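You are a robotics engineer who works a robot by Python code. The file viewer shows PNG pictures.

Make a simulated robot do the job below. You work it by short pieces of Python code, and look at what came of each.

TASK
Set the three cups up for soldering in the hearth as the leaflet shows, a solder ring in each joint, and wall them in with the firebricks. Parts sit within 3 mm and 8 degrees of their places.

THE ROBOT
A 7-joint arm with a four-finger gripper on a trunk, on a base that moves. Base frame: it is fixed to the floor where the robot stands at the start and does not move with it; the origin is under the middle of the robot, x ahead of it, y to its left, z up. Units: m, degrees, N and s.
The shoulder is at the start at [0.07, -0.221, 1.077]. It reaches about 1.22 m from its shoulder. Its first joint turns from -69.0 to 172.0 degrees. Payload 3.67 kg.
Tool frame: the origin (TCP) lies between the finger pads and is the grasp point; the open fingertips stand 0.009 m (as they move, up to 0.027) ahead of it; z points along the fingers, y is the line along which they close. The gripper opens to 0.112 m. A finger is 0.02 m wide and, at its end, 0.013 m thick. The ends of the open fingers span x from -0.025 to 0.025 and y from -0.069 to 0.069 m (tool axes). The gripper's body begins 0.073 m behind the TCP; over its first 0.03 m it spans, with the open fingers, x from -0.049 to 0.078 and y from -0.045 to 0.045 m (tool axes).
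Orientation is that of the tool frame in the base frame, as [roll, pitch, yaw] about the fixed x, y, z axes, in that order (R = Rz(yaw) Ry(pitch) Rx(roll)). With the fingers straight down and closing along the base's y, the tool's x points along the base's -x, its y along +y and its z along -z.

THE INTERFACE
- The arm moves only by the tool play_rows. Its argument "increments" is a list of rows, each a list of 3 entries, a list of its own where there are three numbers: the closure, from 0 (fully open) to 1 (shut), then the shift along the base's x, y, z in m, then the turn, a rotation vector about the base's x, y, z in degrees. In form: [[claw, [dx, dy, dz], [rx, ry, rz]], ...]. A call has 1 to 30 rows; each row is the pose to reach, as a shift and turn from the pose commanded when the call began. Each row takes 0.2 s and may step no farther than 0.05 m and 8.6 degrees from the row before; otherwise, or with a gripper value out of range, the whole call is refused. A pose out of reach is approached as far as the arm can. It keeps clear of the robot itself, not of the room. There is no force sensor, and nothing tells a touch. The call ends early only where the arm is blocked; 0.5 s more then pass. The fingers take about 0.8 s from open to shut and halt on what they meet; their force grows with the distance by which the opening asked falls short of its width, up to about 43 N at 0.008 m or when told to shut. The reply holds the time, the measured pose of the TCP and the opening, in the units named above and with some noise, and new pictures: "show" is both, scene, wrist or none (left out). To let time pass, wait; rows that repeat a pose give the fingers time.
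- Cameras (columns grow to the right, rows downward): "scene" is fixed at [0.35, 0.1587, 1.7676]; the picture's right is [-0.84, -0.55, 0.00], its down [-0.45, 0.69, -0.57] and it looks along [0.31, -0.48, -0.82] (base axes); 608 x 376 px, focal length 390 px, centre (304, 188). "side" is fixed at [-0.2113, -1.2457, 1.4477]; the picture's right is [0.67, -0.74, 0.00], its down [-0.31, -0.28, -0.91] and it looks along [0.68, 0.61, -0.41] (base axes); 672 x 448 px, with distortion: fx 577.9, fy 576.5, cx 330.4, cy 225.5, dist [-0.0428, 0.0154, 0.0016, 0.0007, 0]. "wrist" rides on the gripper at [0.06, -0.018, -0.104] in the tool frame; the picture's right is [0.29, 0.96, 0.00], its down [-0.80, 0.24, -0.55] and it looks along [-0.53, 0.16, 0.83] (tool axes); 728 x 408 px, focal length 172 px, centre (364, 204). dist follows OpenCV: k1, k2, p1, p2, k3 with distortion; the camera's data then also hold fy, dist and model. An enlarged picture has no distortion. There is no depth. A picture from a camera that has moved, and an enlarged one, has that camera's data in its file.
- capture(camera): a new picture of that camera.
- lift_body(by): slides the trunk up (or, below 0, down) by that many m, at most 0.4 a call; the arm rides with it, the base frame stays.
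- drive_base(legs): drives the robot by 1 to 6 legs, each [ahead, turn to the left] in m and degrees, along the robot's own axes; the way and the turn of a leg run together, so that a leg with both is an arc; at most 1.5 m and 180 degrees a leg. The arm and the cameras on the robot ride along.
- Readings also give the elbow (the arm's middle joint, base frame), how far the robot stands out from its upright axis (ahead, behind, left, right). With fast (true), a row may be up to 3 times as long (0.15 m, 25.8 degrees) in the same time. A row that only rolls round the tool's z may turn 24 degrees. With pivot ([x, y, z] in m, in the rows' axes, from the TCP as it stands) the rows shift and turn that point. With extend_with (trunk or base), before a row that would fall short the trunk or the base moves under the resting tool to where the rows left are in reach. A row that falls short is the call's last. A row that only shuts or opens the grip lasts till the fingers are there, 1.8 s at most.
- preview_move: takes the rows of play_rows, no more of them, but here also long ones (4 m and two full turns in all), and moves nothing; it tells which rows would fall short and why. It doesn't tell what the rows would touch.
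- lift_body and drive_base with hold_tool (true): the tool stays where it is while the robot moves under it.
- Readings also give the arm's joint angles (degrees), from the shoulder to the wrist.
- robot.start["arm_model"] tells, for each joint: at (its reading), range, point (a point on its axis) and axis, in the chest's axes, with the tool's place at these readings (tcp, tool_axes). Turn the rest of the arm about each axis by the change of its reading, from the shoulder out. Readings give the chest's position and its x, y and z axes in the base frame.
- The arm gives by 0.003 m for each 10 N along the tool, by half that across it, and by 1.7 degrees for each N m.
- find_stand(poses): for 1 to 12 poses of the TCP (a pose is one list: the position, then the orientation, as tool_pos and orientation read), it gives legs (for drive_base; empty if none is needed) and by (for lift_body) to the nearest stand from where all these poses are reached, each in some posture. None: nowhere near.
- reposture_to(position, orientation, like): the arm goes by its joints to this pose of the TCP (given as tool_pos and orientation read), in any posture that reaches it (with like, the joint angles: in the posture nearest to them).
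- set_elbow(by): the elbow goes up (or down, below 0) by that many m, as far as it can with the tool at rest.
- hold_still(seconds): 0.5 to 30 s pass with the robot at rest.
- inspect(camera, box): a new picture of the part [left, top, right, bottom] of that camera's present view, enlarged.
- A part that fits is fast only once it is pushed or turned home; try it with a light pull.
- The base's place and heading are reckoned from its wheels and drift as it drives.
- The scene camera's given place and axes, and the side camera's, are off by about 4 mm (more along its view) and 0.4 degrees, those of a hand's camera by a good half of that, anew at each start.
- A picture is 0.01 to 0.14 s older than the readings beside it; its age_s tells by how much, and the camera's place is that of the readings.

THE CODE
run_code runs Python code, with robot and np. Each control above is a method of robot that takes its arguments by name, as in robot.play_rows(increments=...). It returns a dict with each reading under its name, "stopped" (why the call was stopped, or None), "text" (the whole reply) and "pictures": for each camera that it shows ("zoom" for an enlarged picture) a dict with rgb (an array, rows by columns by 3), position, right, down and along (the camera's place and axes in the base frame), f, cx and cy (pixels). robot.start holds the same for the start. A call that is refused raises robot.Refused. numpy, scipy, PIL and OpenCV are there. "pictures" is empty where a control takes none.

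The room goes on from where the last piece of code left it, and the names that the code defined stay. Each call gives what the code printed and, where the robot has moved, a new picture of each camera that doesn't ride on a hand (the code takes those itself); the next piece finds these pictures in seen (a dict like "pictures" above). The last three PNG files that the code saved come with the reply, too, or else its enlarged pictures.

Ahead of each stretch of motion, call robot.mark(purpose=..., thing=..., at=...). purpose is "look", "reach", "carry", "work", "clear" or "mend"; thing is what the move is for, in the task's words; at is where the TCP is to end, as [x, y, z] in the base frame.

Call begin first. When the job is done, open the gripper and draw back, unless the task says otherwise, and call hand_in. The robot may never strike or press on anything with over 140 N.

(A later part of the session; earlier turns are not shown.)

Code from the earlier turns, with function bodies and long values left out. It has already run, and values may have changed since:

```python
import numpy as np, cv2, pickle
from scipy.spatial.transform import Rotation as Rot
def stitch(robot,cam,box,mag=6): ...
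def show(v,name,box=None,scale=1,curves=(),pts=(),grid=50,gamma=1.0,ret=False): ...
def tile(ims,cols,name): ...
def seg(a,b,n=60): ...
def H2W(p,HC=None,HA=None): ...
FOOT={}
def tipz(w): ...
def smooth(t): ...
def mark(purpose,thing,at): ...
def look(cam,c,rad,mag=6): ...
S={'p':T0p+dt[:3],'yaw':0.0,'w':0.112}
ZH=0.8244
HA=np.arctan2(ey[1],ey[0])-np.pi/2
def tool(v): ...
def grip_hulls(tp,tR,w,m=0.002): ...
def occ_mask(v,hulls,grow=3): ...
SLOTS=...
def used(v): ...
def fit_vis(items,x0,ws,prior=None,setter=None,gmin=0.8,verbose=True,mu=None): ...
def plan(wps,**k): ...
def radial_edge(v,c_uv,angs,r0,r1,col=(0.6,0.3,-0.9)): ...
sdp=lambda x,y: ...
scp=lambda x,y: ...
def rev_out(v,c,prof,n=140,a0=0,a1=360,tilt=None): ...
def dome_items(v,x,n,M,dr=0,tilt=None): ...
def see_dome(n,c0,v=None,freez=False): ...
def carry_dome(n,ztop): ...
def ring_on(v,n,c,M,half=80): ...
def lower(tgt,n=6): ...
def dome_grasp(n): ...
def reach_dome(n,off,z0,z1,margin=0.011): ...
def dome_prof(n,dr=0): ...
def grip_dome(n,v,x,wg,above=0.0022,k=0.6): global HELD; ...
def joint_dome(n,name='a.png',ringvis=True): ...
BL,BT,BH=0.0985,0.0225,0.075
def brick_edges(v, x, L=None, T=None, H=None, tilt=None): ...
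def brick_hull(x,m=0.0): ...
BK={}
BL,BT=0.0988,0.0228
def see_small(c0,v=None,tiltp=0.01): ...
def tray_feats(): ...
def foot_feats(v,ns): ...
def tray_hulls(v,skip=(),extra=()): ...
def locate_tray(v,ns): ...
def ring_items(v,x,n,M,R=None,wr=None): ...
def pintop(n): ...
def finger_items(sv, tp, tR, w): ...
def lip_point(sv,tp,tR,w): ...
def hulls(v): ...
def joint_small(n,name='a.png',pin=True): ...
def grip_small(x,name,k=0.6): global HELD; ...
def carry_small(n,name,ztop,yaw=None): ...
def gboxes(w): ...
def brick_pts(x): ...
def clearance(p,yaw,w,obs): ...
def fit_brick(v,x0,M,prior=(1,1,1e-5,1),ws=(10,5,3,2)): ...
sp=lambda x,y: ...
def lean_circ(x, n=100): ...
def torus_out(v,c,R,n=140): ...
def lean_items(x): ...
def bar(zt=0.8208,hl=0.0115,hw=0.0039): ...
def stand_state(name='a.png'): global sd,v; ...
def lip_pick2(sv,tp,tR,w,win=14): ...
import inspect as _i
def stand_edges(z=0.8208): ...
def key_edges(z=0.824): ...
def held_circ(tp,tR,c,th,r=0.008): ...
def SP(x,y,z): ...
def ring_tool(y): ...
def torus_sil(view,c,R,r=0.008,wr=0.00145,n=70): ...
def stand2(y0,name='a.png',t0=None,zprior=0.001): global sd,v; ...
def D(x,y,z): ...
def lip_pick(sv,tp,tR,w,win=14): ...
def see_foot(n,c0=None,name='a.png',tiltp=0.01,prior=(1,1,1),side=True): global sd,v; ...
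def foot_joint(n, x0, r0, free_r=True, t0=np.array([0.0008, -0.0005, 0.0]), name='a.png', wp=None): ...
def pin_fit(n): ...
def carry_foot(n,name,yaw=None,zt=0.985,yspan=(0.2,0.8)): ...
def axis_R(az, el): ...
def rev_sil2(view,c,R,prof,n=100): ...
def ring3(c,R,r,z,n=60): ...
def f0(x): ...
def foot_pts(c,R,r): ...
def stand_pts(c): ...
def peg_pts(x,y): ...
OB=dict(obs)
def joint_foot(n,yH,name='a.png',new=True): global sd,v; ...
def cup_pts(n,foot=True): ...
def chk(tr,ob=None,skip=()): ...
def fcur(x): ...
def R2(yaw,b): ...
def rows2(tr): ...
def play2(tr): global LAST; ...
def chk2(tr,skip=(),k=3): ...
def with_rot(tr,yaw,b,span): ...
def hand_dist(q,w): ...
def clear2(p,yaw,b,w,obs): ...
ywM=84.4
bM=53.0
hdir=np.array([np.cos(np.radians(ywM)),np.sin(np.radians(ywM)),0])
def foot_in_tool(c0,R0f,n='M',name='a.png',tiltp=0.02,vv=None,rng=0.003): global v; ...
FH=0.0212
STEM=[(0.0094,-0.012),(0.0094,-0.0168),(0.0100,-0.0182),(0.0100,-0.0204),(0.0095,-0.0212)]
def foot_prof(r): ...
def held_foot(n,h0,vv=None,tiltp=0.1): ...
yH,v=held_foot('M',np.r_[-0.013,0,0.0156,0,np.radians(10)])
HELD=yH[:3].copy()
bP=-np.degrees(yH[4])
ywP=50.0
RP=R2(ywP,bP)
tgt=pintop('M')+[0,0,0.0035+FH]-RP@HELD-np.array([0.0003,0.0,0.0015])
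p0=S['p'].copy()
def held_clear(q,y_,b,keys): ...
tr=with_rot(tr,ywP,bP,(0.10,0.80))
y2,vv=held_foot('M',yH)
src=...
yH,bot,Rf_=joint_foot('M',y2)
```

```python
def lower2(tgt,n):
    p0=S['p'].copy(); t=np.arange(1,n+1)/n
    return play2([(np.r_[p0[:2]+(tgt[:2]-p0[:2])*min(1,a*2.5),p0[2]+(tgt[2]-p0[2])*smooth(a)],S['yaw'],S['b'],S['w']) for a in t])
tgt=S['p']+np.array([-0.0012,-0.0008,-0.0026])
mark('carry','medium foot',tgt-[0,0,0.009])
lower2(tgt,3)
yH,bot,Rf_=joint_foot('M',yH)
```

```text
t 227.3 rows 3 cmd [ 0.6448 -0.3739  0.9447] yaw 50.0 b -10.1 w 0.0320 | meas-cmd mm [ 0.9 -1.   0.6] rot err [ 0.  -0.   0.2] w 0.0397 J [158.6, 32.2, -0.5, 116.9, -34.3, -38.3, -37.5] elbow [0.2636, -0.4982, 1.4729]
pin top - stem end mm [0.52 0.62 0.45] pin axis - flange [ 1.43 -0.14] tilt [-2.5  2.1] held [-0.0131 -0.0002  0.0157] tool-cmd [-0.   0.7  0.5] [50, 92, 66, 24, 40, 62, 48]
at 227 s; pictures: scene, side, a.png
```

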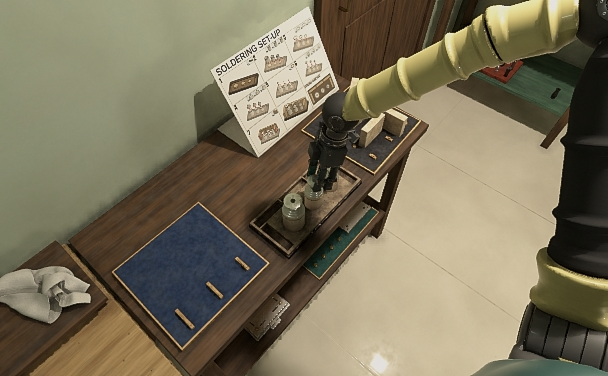

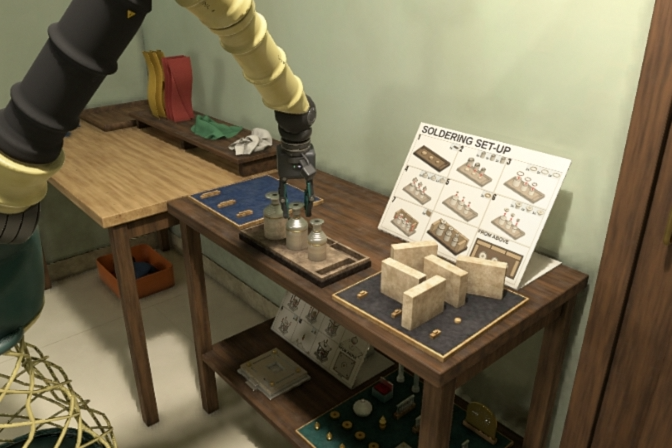

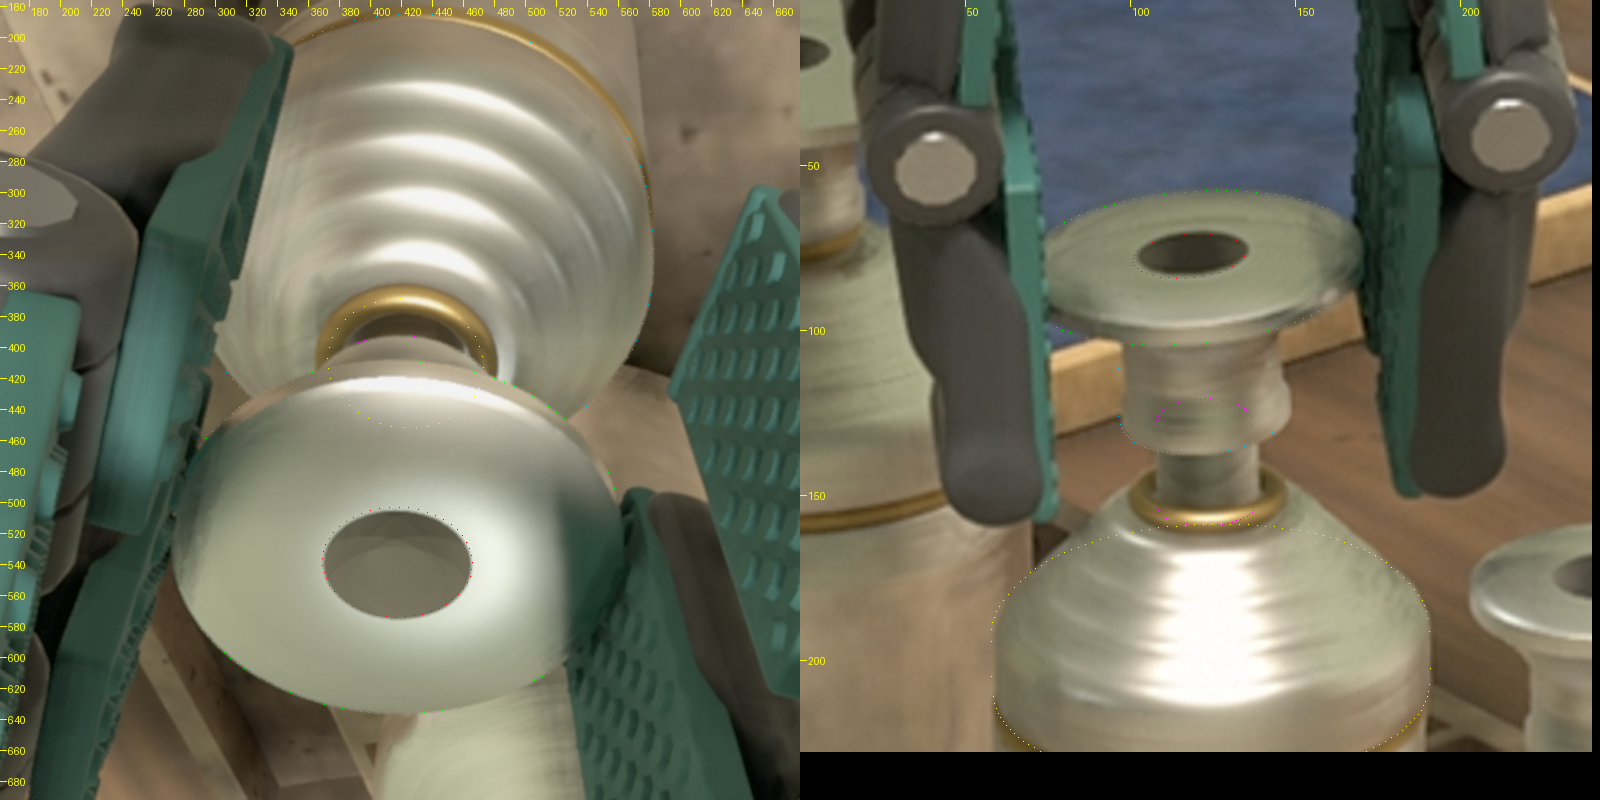

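```python
tgt=S['p']+np.array([0.0005,0.0003,-0.0068])
mark('carry','medium foot',tgt)
lower2(tgt,7)
yH,bot,Rf_=joint_foot('M',yH)
```

```text
t 229.2 rows 7 cmd [ 0.6453 -0.3736  0.9379] yaw 50.0 b -10.1 w 0.0320 | meas-cmd mm [ 1.7 -0.2  1. ] rot err [ 0.  -0.   0.2] w 0.0397 J [158.0, 32.1, -0.5, 117.0, -34.5, -37.6, -37.5] elbow [0.2696, -0.4981, 1.4713]
pin top - stem end mm [-0.12  0.18  7.33] pin axis - flange [ 0.74 -0.54] tilt [-2.3  1.9] held [-0.0131 -0.0002  0.0157] tool-cmd [0.2 0.8 0.3] [50, 93, 62, 24, 40, 61, 48]
at 229 s; pictures: scene, side, a.png
```

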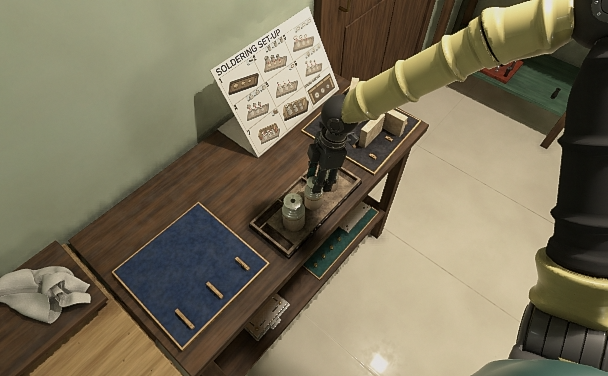

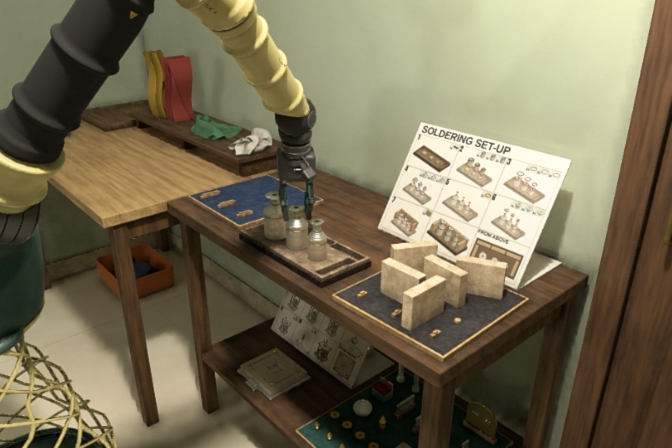

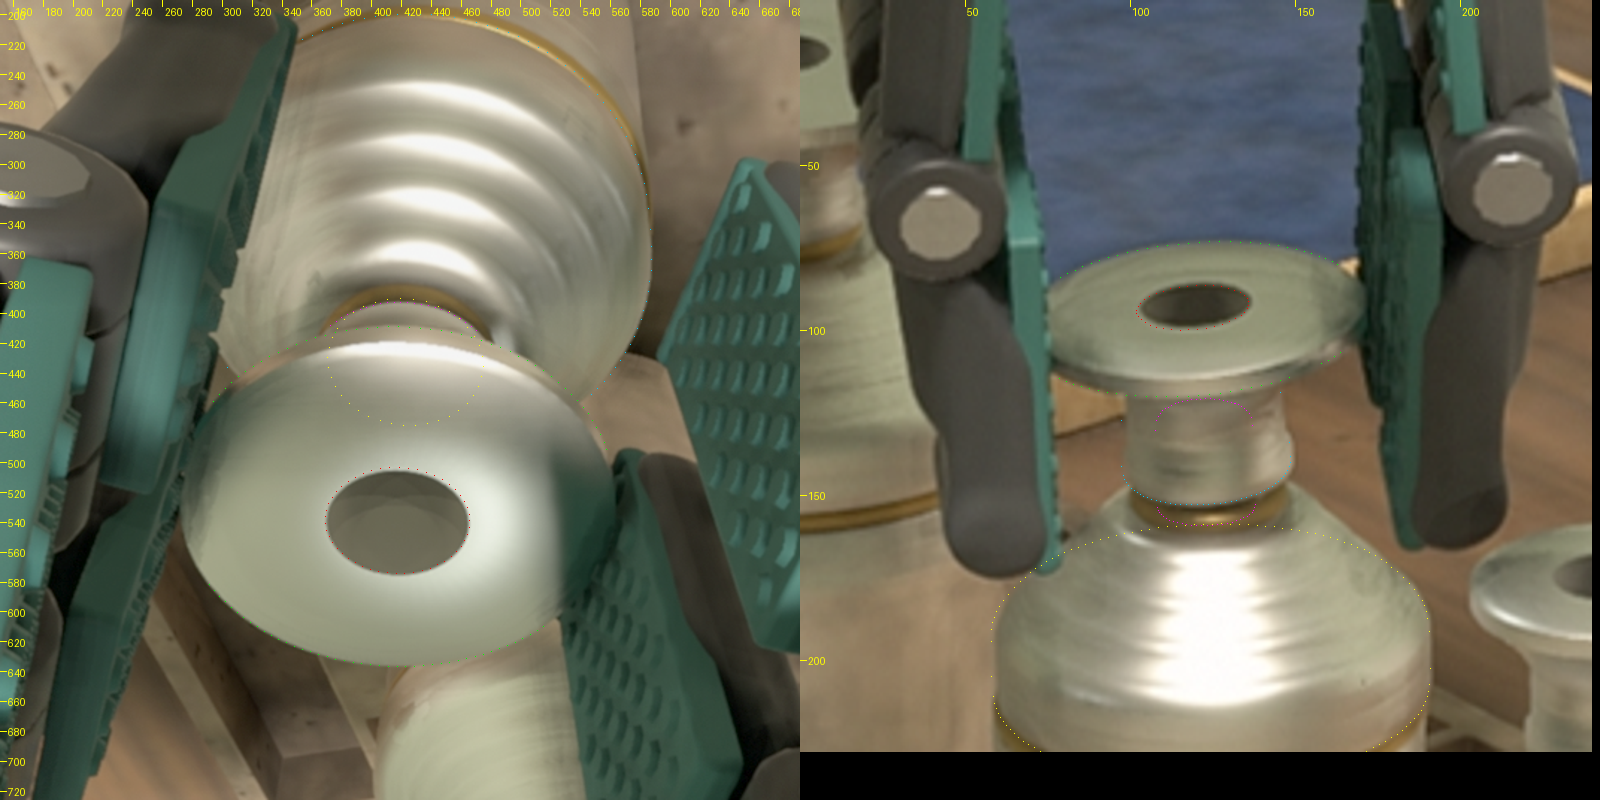

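```python
mark('clear','medium foot',S['p']+[0,0,0.04])
p1=S['p']-[0,0,0.0008]
play2([(p1,S['yaw'],S['b'],0.032),(p1,S['yaw'],S['b'],0.050)])
sd=look('side',pintop('M')+[0,0,0.0],0.1); show(sd,'a.png',scale=2.2)
OB['cM']=cup_pts('M')
print(BL,BT,BH,BK,SLOTS)
for k in 'BCDAE':
    a=np.degrees(BK[k][3])%180
    p=np.r_[BK[k][:2],0.8878-0.025+0.026]
    for w in (0.036,0.042):
        cl=clear2(p,a,0,w,{j:OB[j] for j in 'ABCDE' if j!=k}); print(k,round(a,1),w,{j:c for j,c in cl.items() if c<25})
for s_,(hx_,hy_,an) in SLOTS.items() if len(list(SLOTS.values())[0])==3 else []:
    p=np.r_[H2W(np.array([hx_,hy_,0]))[:2],0.8864-0.025+0.026]
    for w in (0.024,0.030):
        cl=[clear2(p+[0,0,dz],an+np.degrees(HA) if abs(HA)<1 else an+HA,0,w,{j:OB[j] for j in ('cL','cM','cS')}) for dz in np.arange(0,0.1,0.01)]
        print(s_,p.round(4),w,{j:min(c[j] for c in cl) for j in ('cL','cM','cS')})
print(HA)
```

```text
t 229.9 rows 2 cmd [ 0.6453 -0.3736  0.9371] yaw 50.0 b -10.1 w 0.0500 | meas-cmd mm [ 1.6 -0.2  1.7] rot err [0.1 0.1 0.2] w 0.0495 J [158.0, 32.2, -0.5, 117.0, -34.5, -37.6, -37.5] elbow [0.2682, -0.4982, 1.4699]
0.0988 0.0228 0.075 {'A': array([ 0.7415, -0.6356,  0.8879, -0.62  ]), 'B': array([ 0.6398, -0.6788,  0.8878,  1.4602]), 'C': array([ 0.707 , -0.735 ,  0.8878,  1.3653]), 'D': array([ 0.7684, -0.7818,  0.8879, -1.2282]), 'E': array([ 0.6087, -0.7498,  0.8878, -0.1014])} {'bL': (0.0532, 0.1047, 90), 'bM': (0.0532, 0, 90), 'bR': (0.0532, -0.1047, 90), 'sL': (-0.0135, 0.1426, 0), 'sR': (-0.0135, -0.1426, 0)}
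B 83.7 0.036 {}
B 83.7 0.042 {}
C 78.2 0.036 {'D': 2.7, 'E': 11.9}
C 78.2 0.042 {'D': 1.1, 'E': 9.0}
D 109.6 0.036 {'C': 17.5}
D 109.6 0.042 {'C': 15.0}
A 144.5 0.036 {'C': 18.6}
A 144.5 0.042 {'C': 15.6}
E 174.2 0.036 {'B': -6.5}
E 174.2 0.042 {'B': -6.9}
bL [ 0.7407 -0.2612  0.8874] 0.024 {'cL': 12.5, 'cM': 58.5, 'cS': 107.7}
bL [ 0.7407 -0.2612  0.8874] 0.03 {'cL': 10.8, 'cM': 58.5, 'cS': 107.7}
bM [ 0.727  -0.365   0.8874] 0.024 {'cL': 32.5, 'cM': 17.1, 'cS': 49.1}
bM [ 0.727  -0.365   0.8874] 0.03 {'cL': 32.5, 'cM': 14.9, 'cS': 47.3}
bR [ 0.7132 -0.4688  0.8874] 0.024 {'cL': 116.7, 'cM': 51.5, 'cS': 22.2}
bR [ 0.7132 -0.4688  0.8874] 0.03 {'cL': 116.7, 'cM': 51.5, 'cS': 19.2}
sL [ 0.6796 -0.2149  0.8874] 0.024 {'cL': 5.5, 'cM': 91.0, 'cS': 168.3}
sL [ 0.6796 -0.2149  0.8874] 0.03 {'cL': 3.8, 'cM': 90.3, 'cS': 168.3}
sR [ 0.6421 -0.4976  0.8874] 0.024 {'cL': 155.3, 'cM': 80.7, 'cS': 13.1}
sR [ 0.6421 -0.4976  0.8874] 0.03 {'cL': 155.3, 'cM': 79.3, 'cS': 10.2}
-0.13167803713352932
at 230 s; pictures: scene, side, a.png
```

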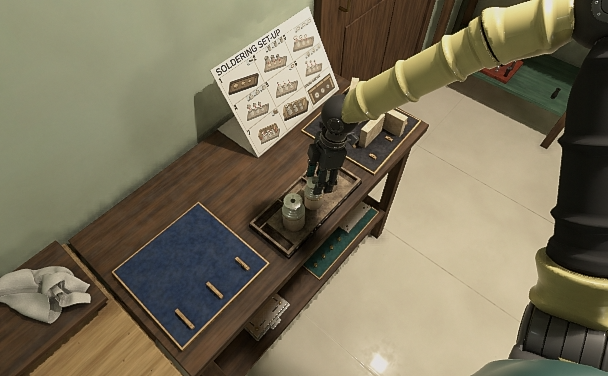

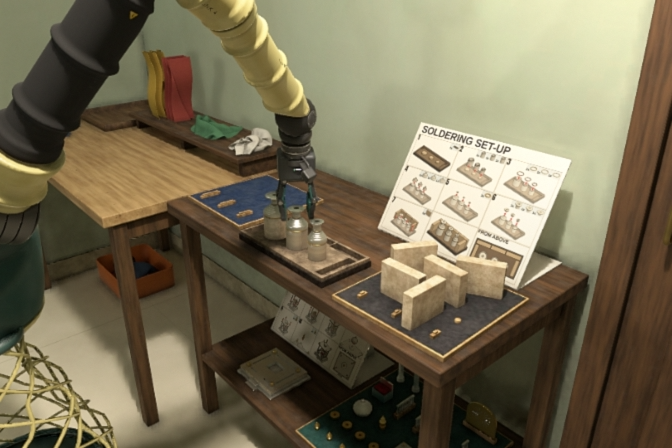

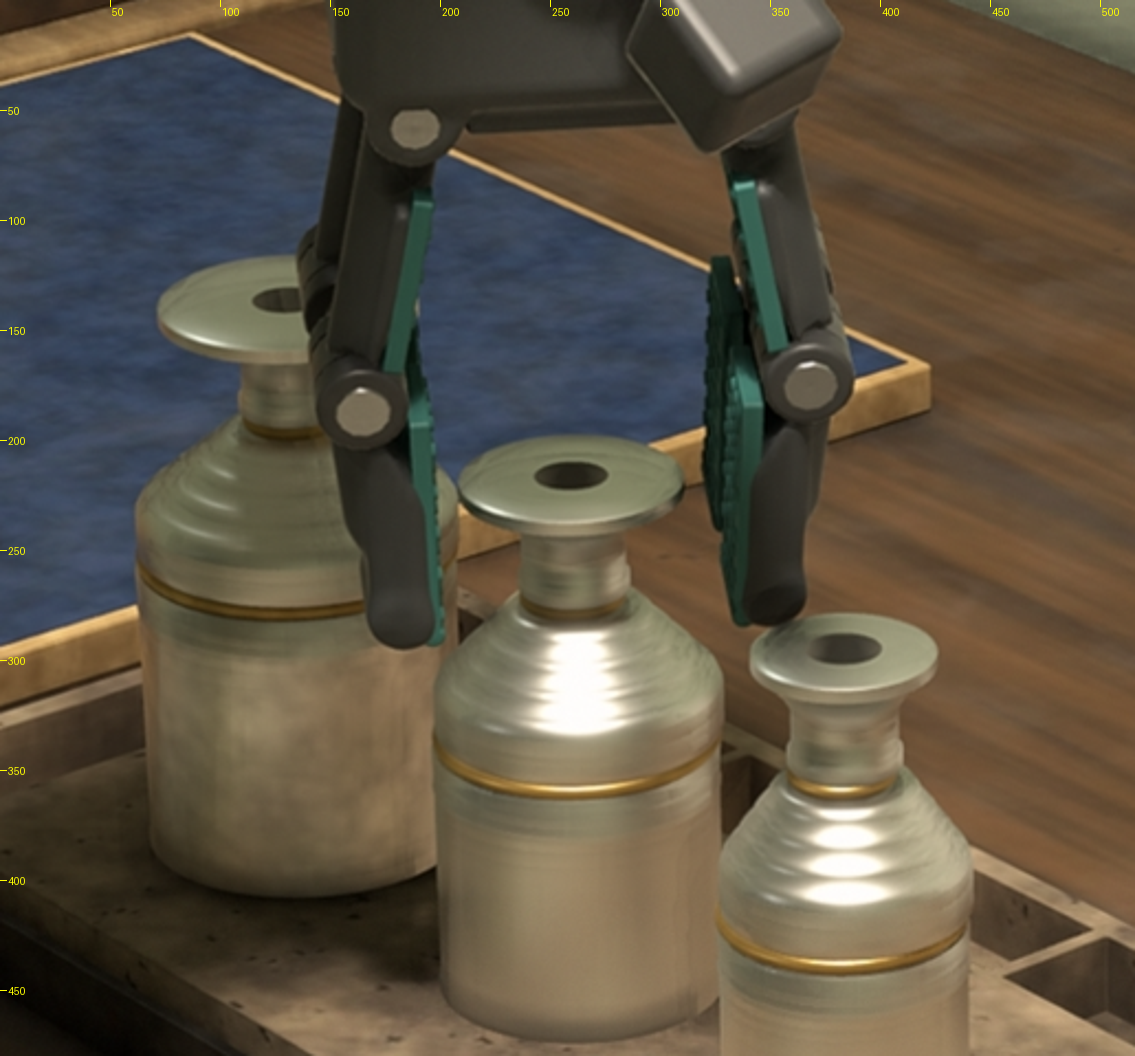

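```python
sdG=stitch(robot,'side',[370,232,515,338]); scG=stitch(robot,'scene',[320,70,412,152])
tile([show(sdG,None,ret=True,scale=1.2,curves=[e for k in BK for _,e in brick_edges(sdG,BK[k])]),show(scG,None,ret=True,scale=1.6,curves=[e for k in BK for _,e in brick_edges(scG,BK[k])])],2,'a.png')
def reach_brick(k,yaw,zup,zt=0.96,w=0.040,span=(0.15,0.7),depth=0.025,rad0=0.015,wspan=(0.2,0.55)):
    g=np.r_[BK[k][:2],0.8878-depth+tipz(0.024)]-np.array([0.0005,0,0.0008])
    tr=plan([np.r_[S['p'][:2],zup],np.r_[g[:2],zt],g],rad=[rad0,0.03],w=w,wspan=wspan,v0=0.007,v1=0.002)
    return with_rot(tr,yaw,0.0,span),g
tr,g=reach_brick('B',np.degrees(BK['B'][3]),0.98)
chk2(tr)
print(robot.preview_move(increments=rows2(tr))['text'][:300])
```

```text
[ 0.6453 -0.3736  0.941 ] 50.0 -10.1 0.05 [('cM', 4.4), ('cS', 10.0), ('cL', 36.2)]
[ 0.6453 -0.3736  0.9516] 50.0 -10.1 0.05 [('cM', 6.2), ('cS', 12.5), ('cL', 35.1)]
[ 0.6453 -0.3739  0.969 ] 50.0 -10.1 0.05 [('cM', 21.6), ('cS', 25.5), ('cL', 38.8)]
[ 0.6449 -0.3927  0.9787] 50.2 -10.0 0.05 [('cM', 31.2), ('cS', 32.9), ('cL', 58.0)]
[ 0.6443 -0.4235  0.9767] 51.4 -9.7 0.05 [('cS', 31.2), ('cM', 32.7), ('cL', 84.6)]
[ 0.6436 -0.4574  0.9745] 53.6 -9.0 0.05 [('cS', 33.2), ('cM', 46.9), ('cL', 116.8)]
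[ 0.643  -0.4894  0.9724] 56.5 -8.2 0.0448 [('cS', 33.9), ('cM', 73.6), ('A', 100.3)]
[ 0.6424 -0.5195  0.9704] 59.9 -7.1 0.04 [('cS', 43.6), ('A', 82.3), ('B', 92.6)]
[ 0.6419 -0.5476  0.9686] 63.8 -6.0 0.04 [('cS', 66.1), ('A', 68.8), ('B', 71.2)]
[ 0.6414 -0.5738  0.9669] 67.7 -4.8 0.04 [('B', 56.3), ('A', 59.4), ('cS', 91.3)]
[ 0.6409 -0.5981  0.9653] 71.7 -3.6 0.04 [('B', 49.7), ('A', 55.5), ('C', 82.8)]
[ 0.6405 -0.6205  0.9638] 75.3 -2.5 0.04 [('B', 48.6), ('A', 53.0), ('C', 69.6)]
[ 0.6401 -0.641   0.9625] 78.6 -1.5 0.04 [('B', 47.8), ('A', 51.7), ('C', 61.6)]
[ 0.6397 -0.6593  0.9601] 81.2 -0.7 0.04 [('B', 46.0), ('A', 54.5), ('C', 57.0)]
[ 0.6394 -0.6729  0.951 ] 82.9 -0.2 0.04 [('B', 37.5), ('C', 48.1), ('A', 54.2)]
[ 0.6393 -0.6783  0.9375] 83.7 -0.0 0.04 [('B', 24.7), ('C', 37.8), ('E', 44.3)]
[ 0.6393 -0.6788  0.9247] 83.7 0.0 0.04 [('B', 13.3), ('C', 31.4), ('E', 38.5)]
[ 0.6393 -0.6788  0.9138] 83.7 0.0 0.04 [('B', 8.1), ('C', 29.6), ('E', 37.1)]
[ 0.6393 -0.6788  0.9049] 83.7 0.0 0.04 [('B', 8.1), ('C', 29.6), ('E', 37.1)]
[ 0.6393 -0.6788  0.8979] 83.7 0.0 0.04 [('B', 8.1), ('C', 29.6), ('E', 37.1)]
[ 0.6393 -0.6788  0.8928] 83.7 0.0 0.04 [('B', 8.1), ('C', 29.6), ('E', 37.1)]
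[ 0.6393 -0.6788  0.8896] 83.7 0.0 0.04 [('B', 8.1), ('C', 29.6), ('E', 37.1)]
[ 0.6393 -0.6788  0.8884] 83.7 0.0 0.04 [('B', 8.1), ('C', 29.6), ('E', 37.1)]
every row is in reach
at 230 s; pictures: scene, side
```

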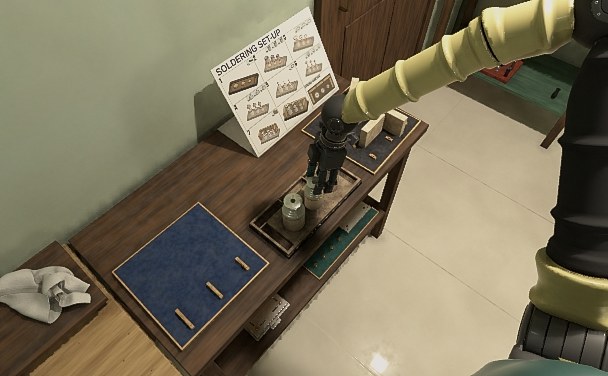

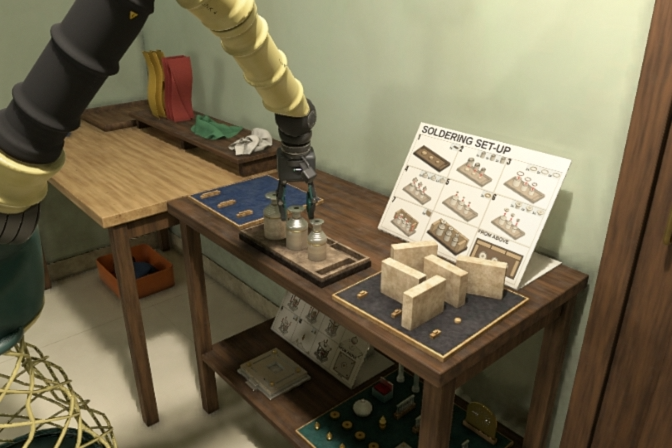

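```python
tile([show(sdG,None,ret=True,scale=1.1,curves=[e for k in BK for _,e in brick_edges(sdG,BK[k])]),show(scG,None,ret=True,scale=1.6,curves=[e for k in BK for _,e in brick_edges(scG,BK[k])])],2,'a.png')
```

```text
at 230 s; pictures: a.png
```

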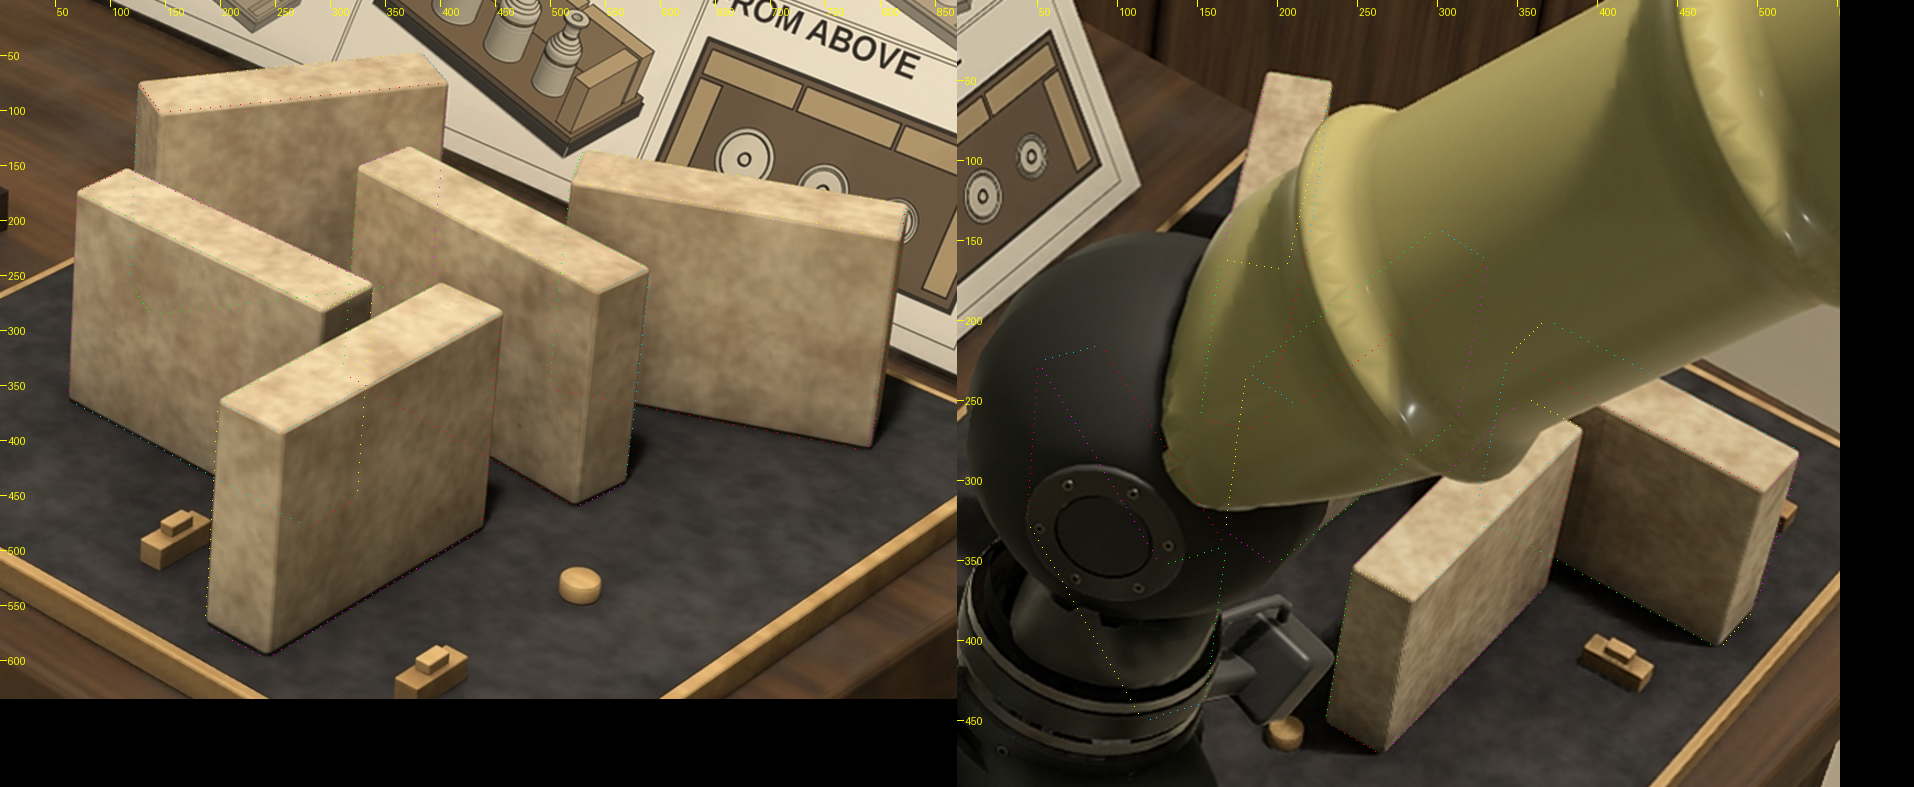

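```python
mark('reach','firebrick',g)
play2(tr[:-1]+[(g,tr[-1][1],0.0,0.034),(g,tr[-1][1],0.0,0.0145)])
def held_brick(x0=None,name='a.png',vv=None):
    global v
    v=stitch(robot,'wrist',[250,0,500,300]) if vv is None else vv
    tp,tR=tool(v); M=occ_mask(v,grip_hulls(tp,tR,LAST['gripper_width'],0.001),4); Fl=np.diag([1.,-1,-1])
    def edges(y): return brick_edges_R(v,tp+tR@y[:3],tR@Rot.from_rotvec(y[3:6]).as_matrix()@Fl)
    x0=np.array([0,0,0.001,0,0,0.]) if x0 is None else x0
    y=fit_vis(lambda y:[(v,e,'edge',M) for k,e in edges(y) if k!='crease'],x0,(25,12,6,3,2),prior=[0.003,0.0003,0.002,0.004,0.01,0.004],gmin=0.5)
    print('brick top centre in tool',y[:3].round(4),'turn',np.degrees(y[3:]).round(2),'w',LAST['gripper_width'])
    return y,[e for k,e in edges(y)]
def brick_edges_R(v,c,Rm,L=None,T=None,H=None):
    L=BL if L is None else L; T=BT if T is None else T; H=BH if H is None else H
    p=(v.pose()[0]-c)@Rm
    vis={('x',1):p[0]>L/2,('x',-1):p[0]<-L/2,('y',1):p[1]>T/2,('y',-1):p[1]<-T/2}
    out=[]; W=lambda q:c+q@Rm.T
    cs=[(-1,-1),(1,-1),(1,1),(-1,1)]; fs=[('y',-1),('x',1),('y',1),('x',-1)]
    for i in range(4):
        a=np.array([cs[i][0]*L/2,cs[i][1]*T/2,0]); b=np.array([cs[(i+1)%4][0]*L/2,cs[(i+1)%4][1]*T/2,0]); n=60 if i%2==0 else 16
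        out.append(('top' if not vis[fs[i]] else 'crease',W(seg(a,b,n)[2:-2])))
        if vis[fs[i]]: out.append(('bot',W(seg(a-[0,0,H],b-[0,0,H],n)[2:-2])))
        if vis[fs[i]]!=vis[fs[i-1]]: out.append(('vert',W(seg(a,a-[0,0,H],24)[1:-1])))
    return out
yB,cv_=held_brick()
show(v,'a.png',scale=0.9,curves=cv_,gamma=0.7)
sdH=stitch(robot,'side',[232,190,378,290]); scH=stitch(robot,'scene',[245,150,366,262])
def slot_rect(s_,L=0.101,T=0.025,z=None):
    hx_,hy_,an=SLOTS[s_]; Rm=Rot.from_euler('z',HA+np.radians(an)).as_matrix(); c=np.r_[H2W(np.array([hx_,hy_,0]))[:2],ZH if z is None else z]
    cs=[np.array([a*L/2,b*T/2,0]) for a,b in ((-1,-1),(1,-1),(1,1),(-1,1))]
    return [c+seg(cs[i],cs[(i+1)%4],50 if i%2==0 else 14)@Rm.T for i in range(4)]
tile([show(sdH,None,ret=True,scale=1.1,curves=[e for s_ in SLOTS for e in slot_rect(s_)]),show(scH,None,ret=True,scale=1.35,curves=[e for s_ in SLOTS for e in slot_rect(s_)])],2,'b.png')
```

```text
t 235.2 rows 24 cmd [ 0.6393 -0.6788  0.8884] yaw 83.7 b 0.0 w 0.0145 | meas-cmd mm [ 1.6 -0.2 -0.7] rot err [ 0.3 -0.   0.1] w 0.0238 J [157.3, 53.1, -8.3, 94.8, -52.5, -57.8, -85.3] elbow [0.2222, -0.6404, 1.3472]
fit [ 0.0008 -0.0005 -0.0027  0.0146  0.0071  0.0015] mad 0.20 n 61
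brick top centre in tool [ 0.0008 -0.0005 -0.0027] turn [0.83 0.41 0.09] w 0.0238
at 235 s; pictures: scene, side, a.png, b.png
```

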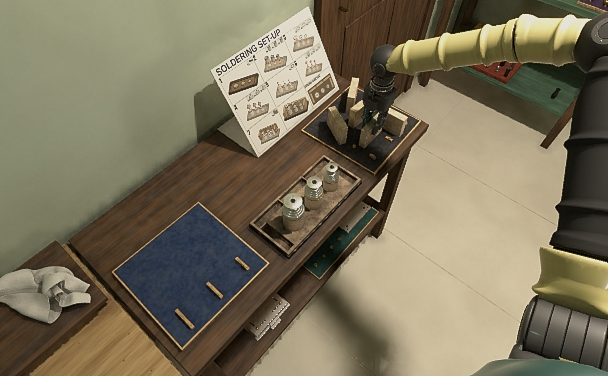

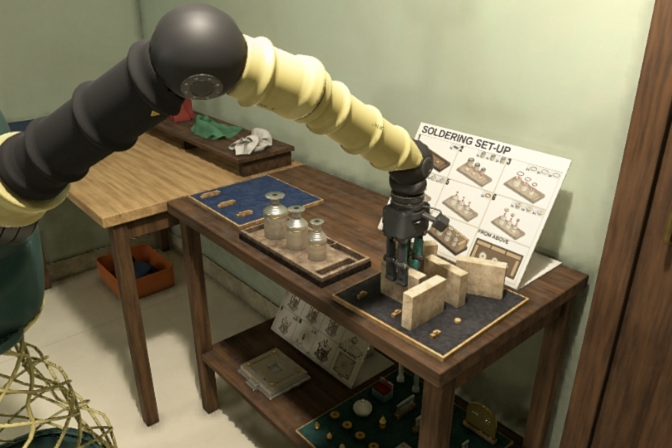

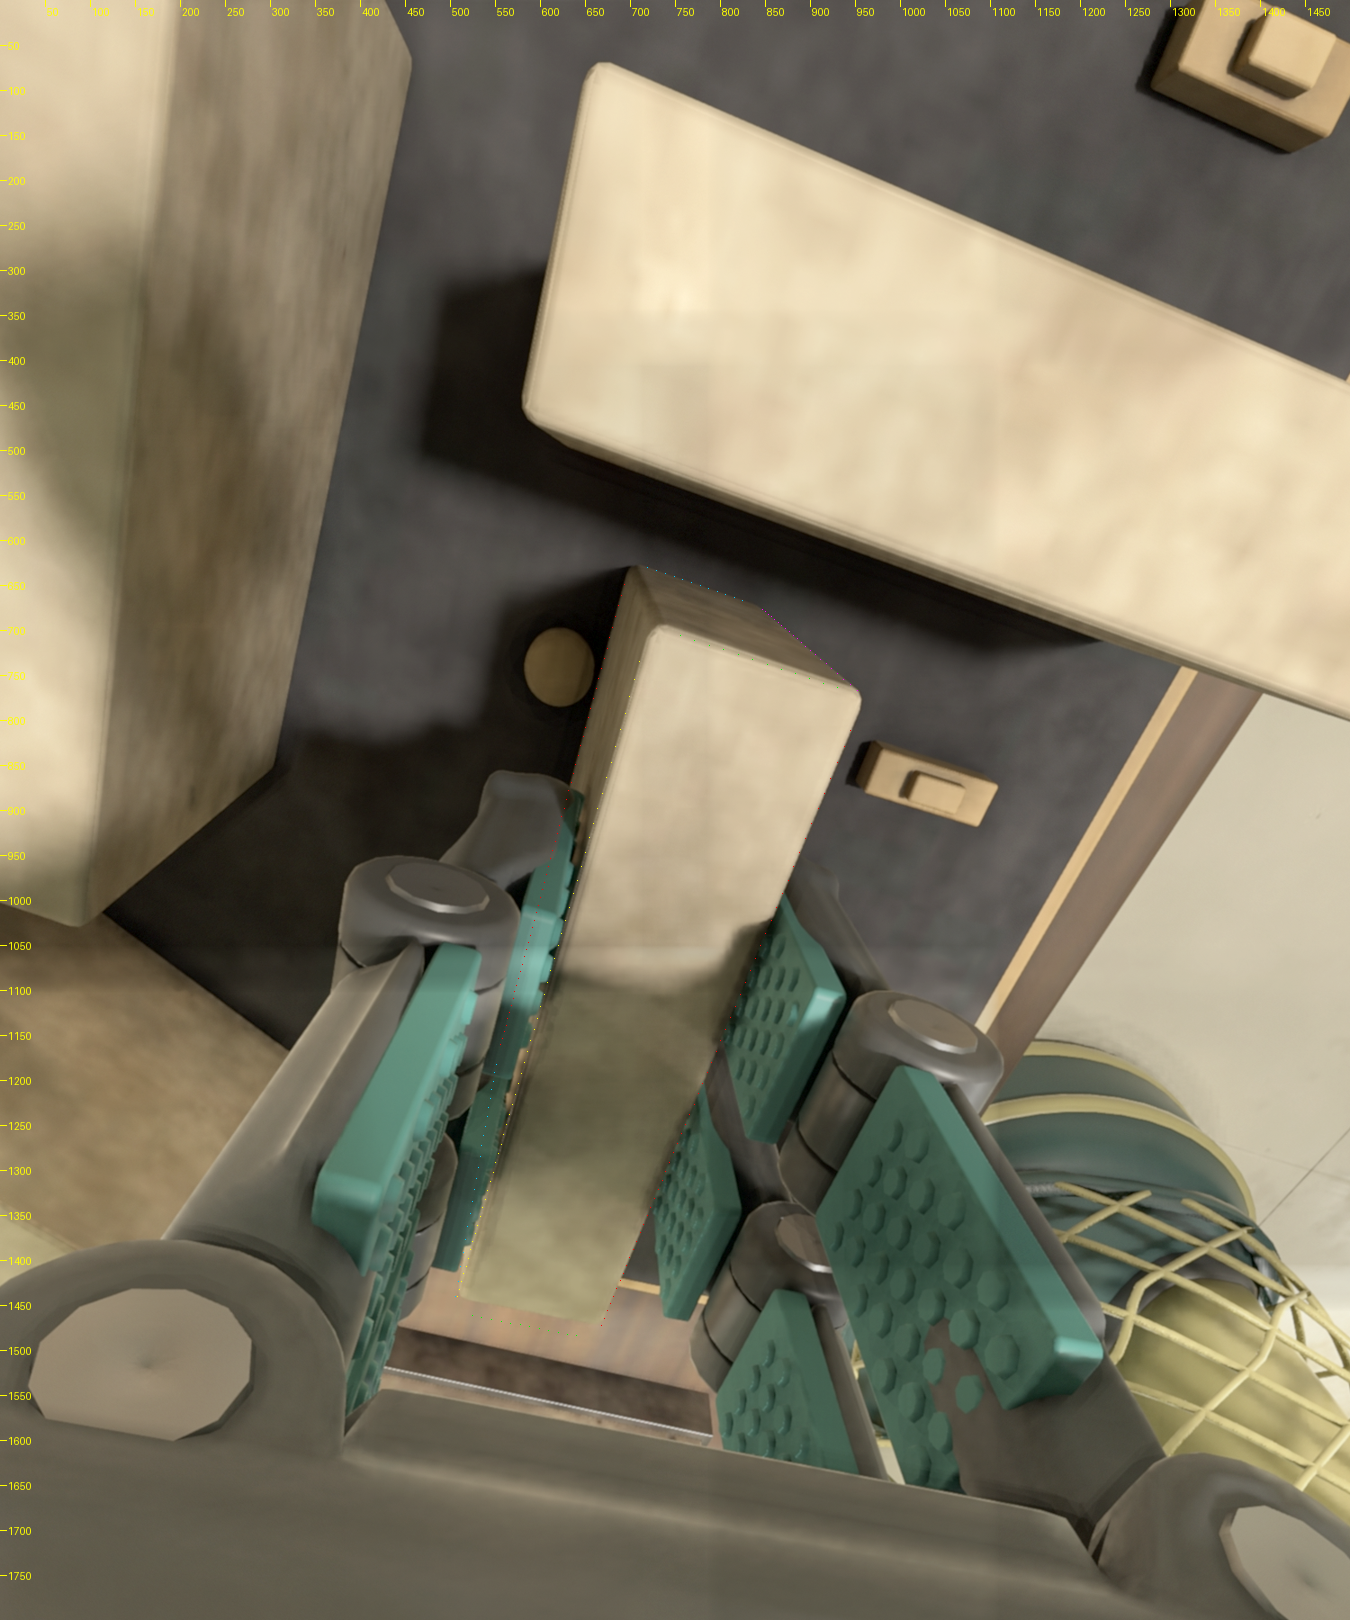

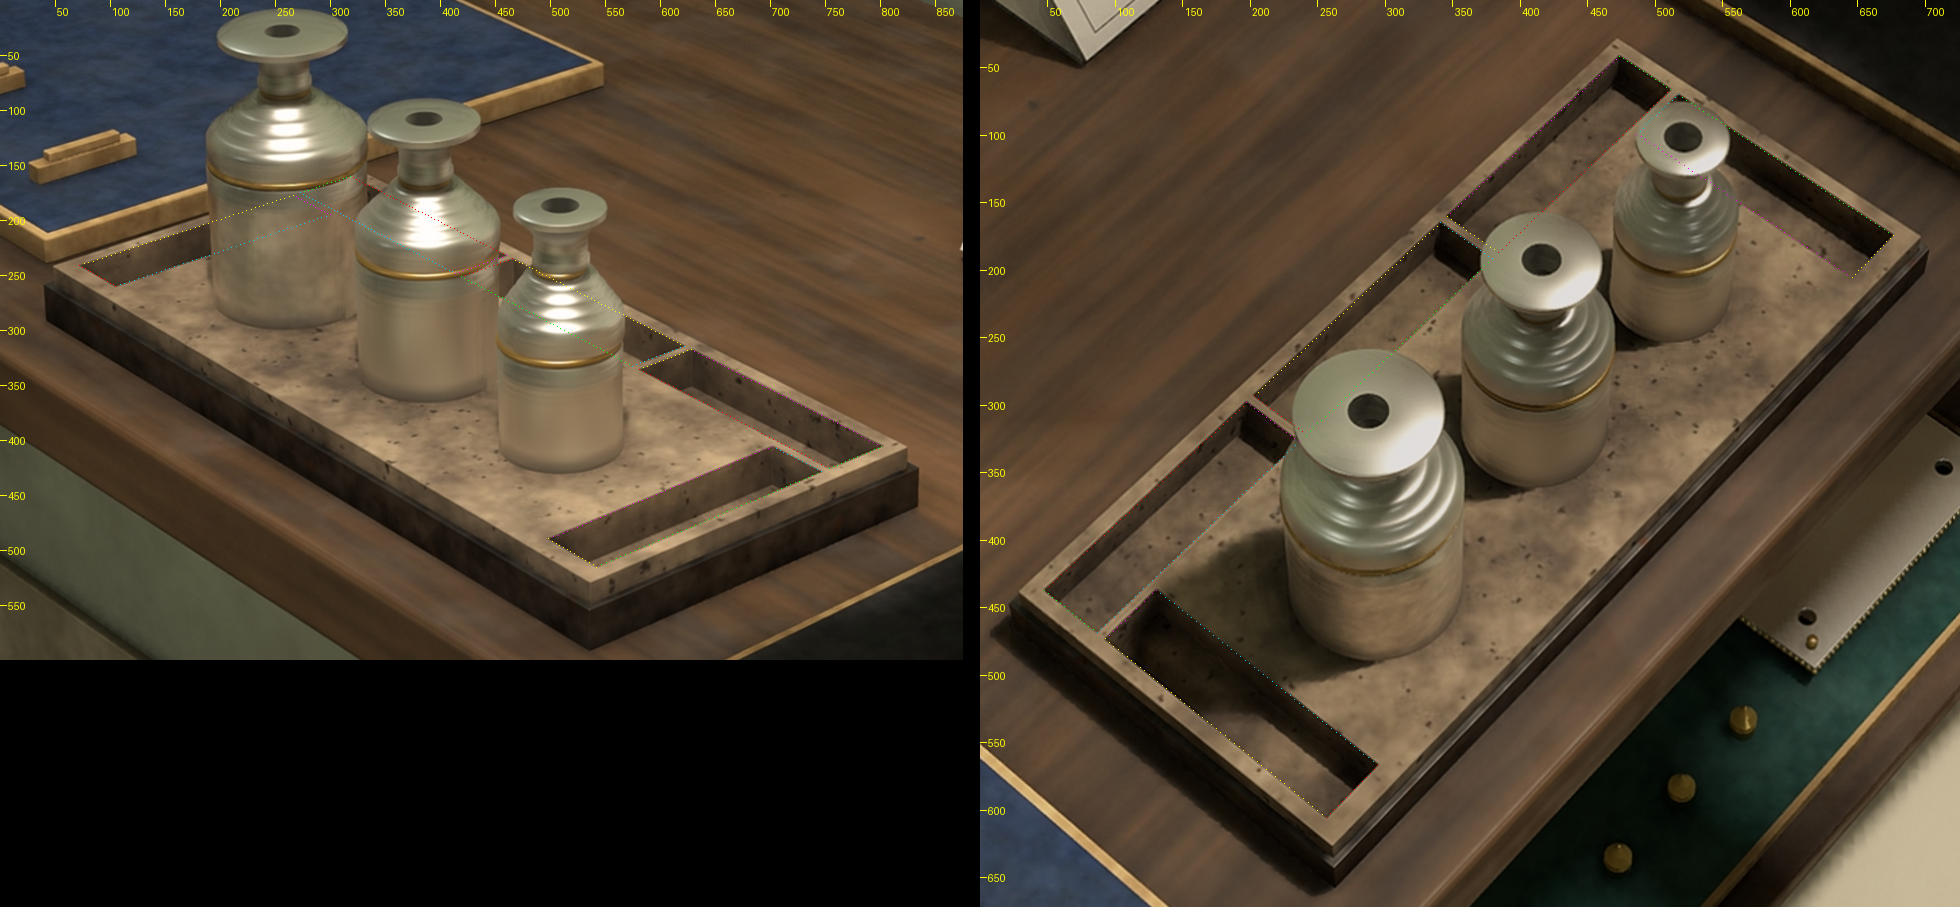

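```python
RB_=dict(L=0.100,T=0.024,H=0.075,rho=0.0015)
def rbrick(v,c,Rm,L=None,T=None,H=None,rho=None):
    L=RB_['L'] if L is None else L; T=RB_['T'] if T is None else T; H=RB_['H'] if H is None else H; rho=RB_['rho'] if rho is None else rho
    cam=v.pose()[0]; mid=c-Rm[:,2]*H/2; out=[]
    p=(cam-c)@Rm; li,ti=L/2-rho,T/2-rho
    vis={('x',1):p[0]>L/2,('x',-1):p[0]<-L/2,('y',1):p[1]>T/2,('y',-1):p[1]<-T/2}
    cs=[(-1,-1),(1,-1),(1,1),(-1,1)]; fs=[('y',-1),('x',1),('y',1),('x',-1)]
    def sil_(a,b,n):
        P=c+seg(np.array(a),np.array(b),n)@Rm.T; t=P[-1]-P[0]; N=np.cross(t,P[0]-cam); N/=np.linalg.norm(N)
        if N@(P[0]-mid)<0: N=-N
        return P+rho*N
    for i in range(4):
        a=np.array([cs[i][0]*li,cs[i][1]*ti,-rho]); b=np.array([cs[(i+1)%4][0]*li,cs[(i+1)%4][1]*ti,-rho]); n=70 if i%2==0 else 20; dz=np.array([0,0,H-2*rho])
        nm=fs[i][0]+('+' if fs[i][1]>0 else '-')
        if vis[fs[i]]: out.append(('bot'+nm,sil_(a-dz,b-dz,n)[1:-1]))
        else: out.append(('top'+nm,sil_(a,b,n)[1:-1]))
        if vis[fs[i]]!=vis[fs[i-1]]: out.append(('vert',sil_(a,a-dz,24)[1:-1]))
    return out
Fl=np.diag([1.,-1,-1])
tp,tR=tool(v); M=occ_mask(v,grip_hulls(tp,tR,LAST['gripper_width'],0.0003),2)
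def eds(y): return rbrick(v,tp+tR@y[:3],tR@Rot.from_rotvec(y[3:6]).as_matrix()@Fl,rho=y[6])
y=fit_vis(lambda y:[(v,e,'edge',M) for k,e in eds(y)],np.array([0.001,0,0.001,0,0,0,0.0015]),(14,8,4,2),prior=[0.003,0.0002,0.001,0.003,0.005,0.003,0.0003],gmin=0.3)
print(y[:3],np.degrees(y[3:6]),y[6])
show(v,'a.png',scale=1.5,box=(430,560,1000,1530),curves=[e for k,e in eds(y)],gamma=0.7)
```

```text
fit [ 0.0004 -0.0002 -0.0012  0.0103  0.0049  0.0017  0.0016] mad 0.04 n 74
[ 0.0004 -0.0002 -0.0012] [0.5906 0.2797 0.0969] 0.001583401671582994
at 235 s; pictures: a.png
```

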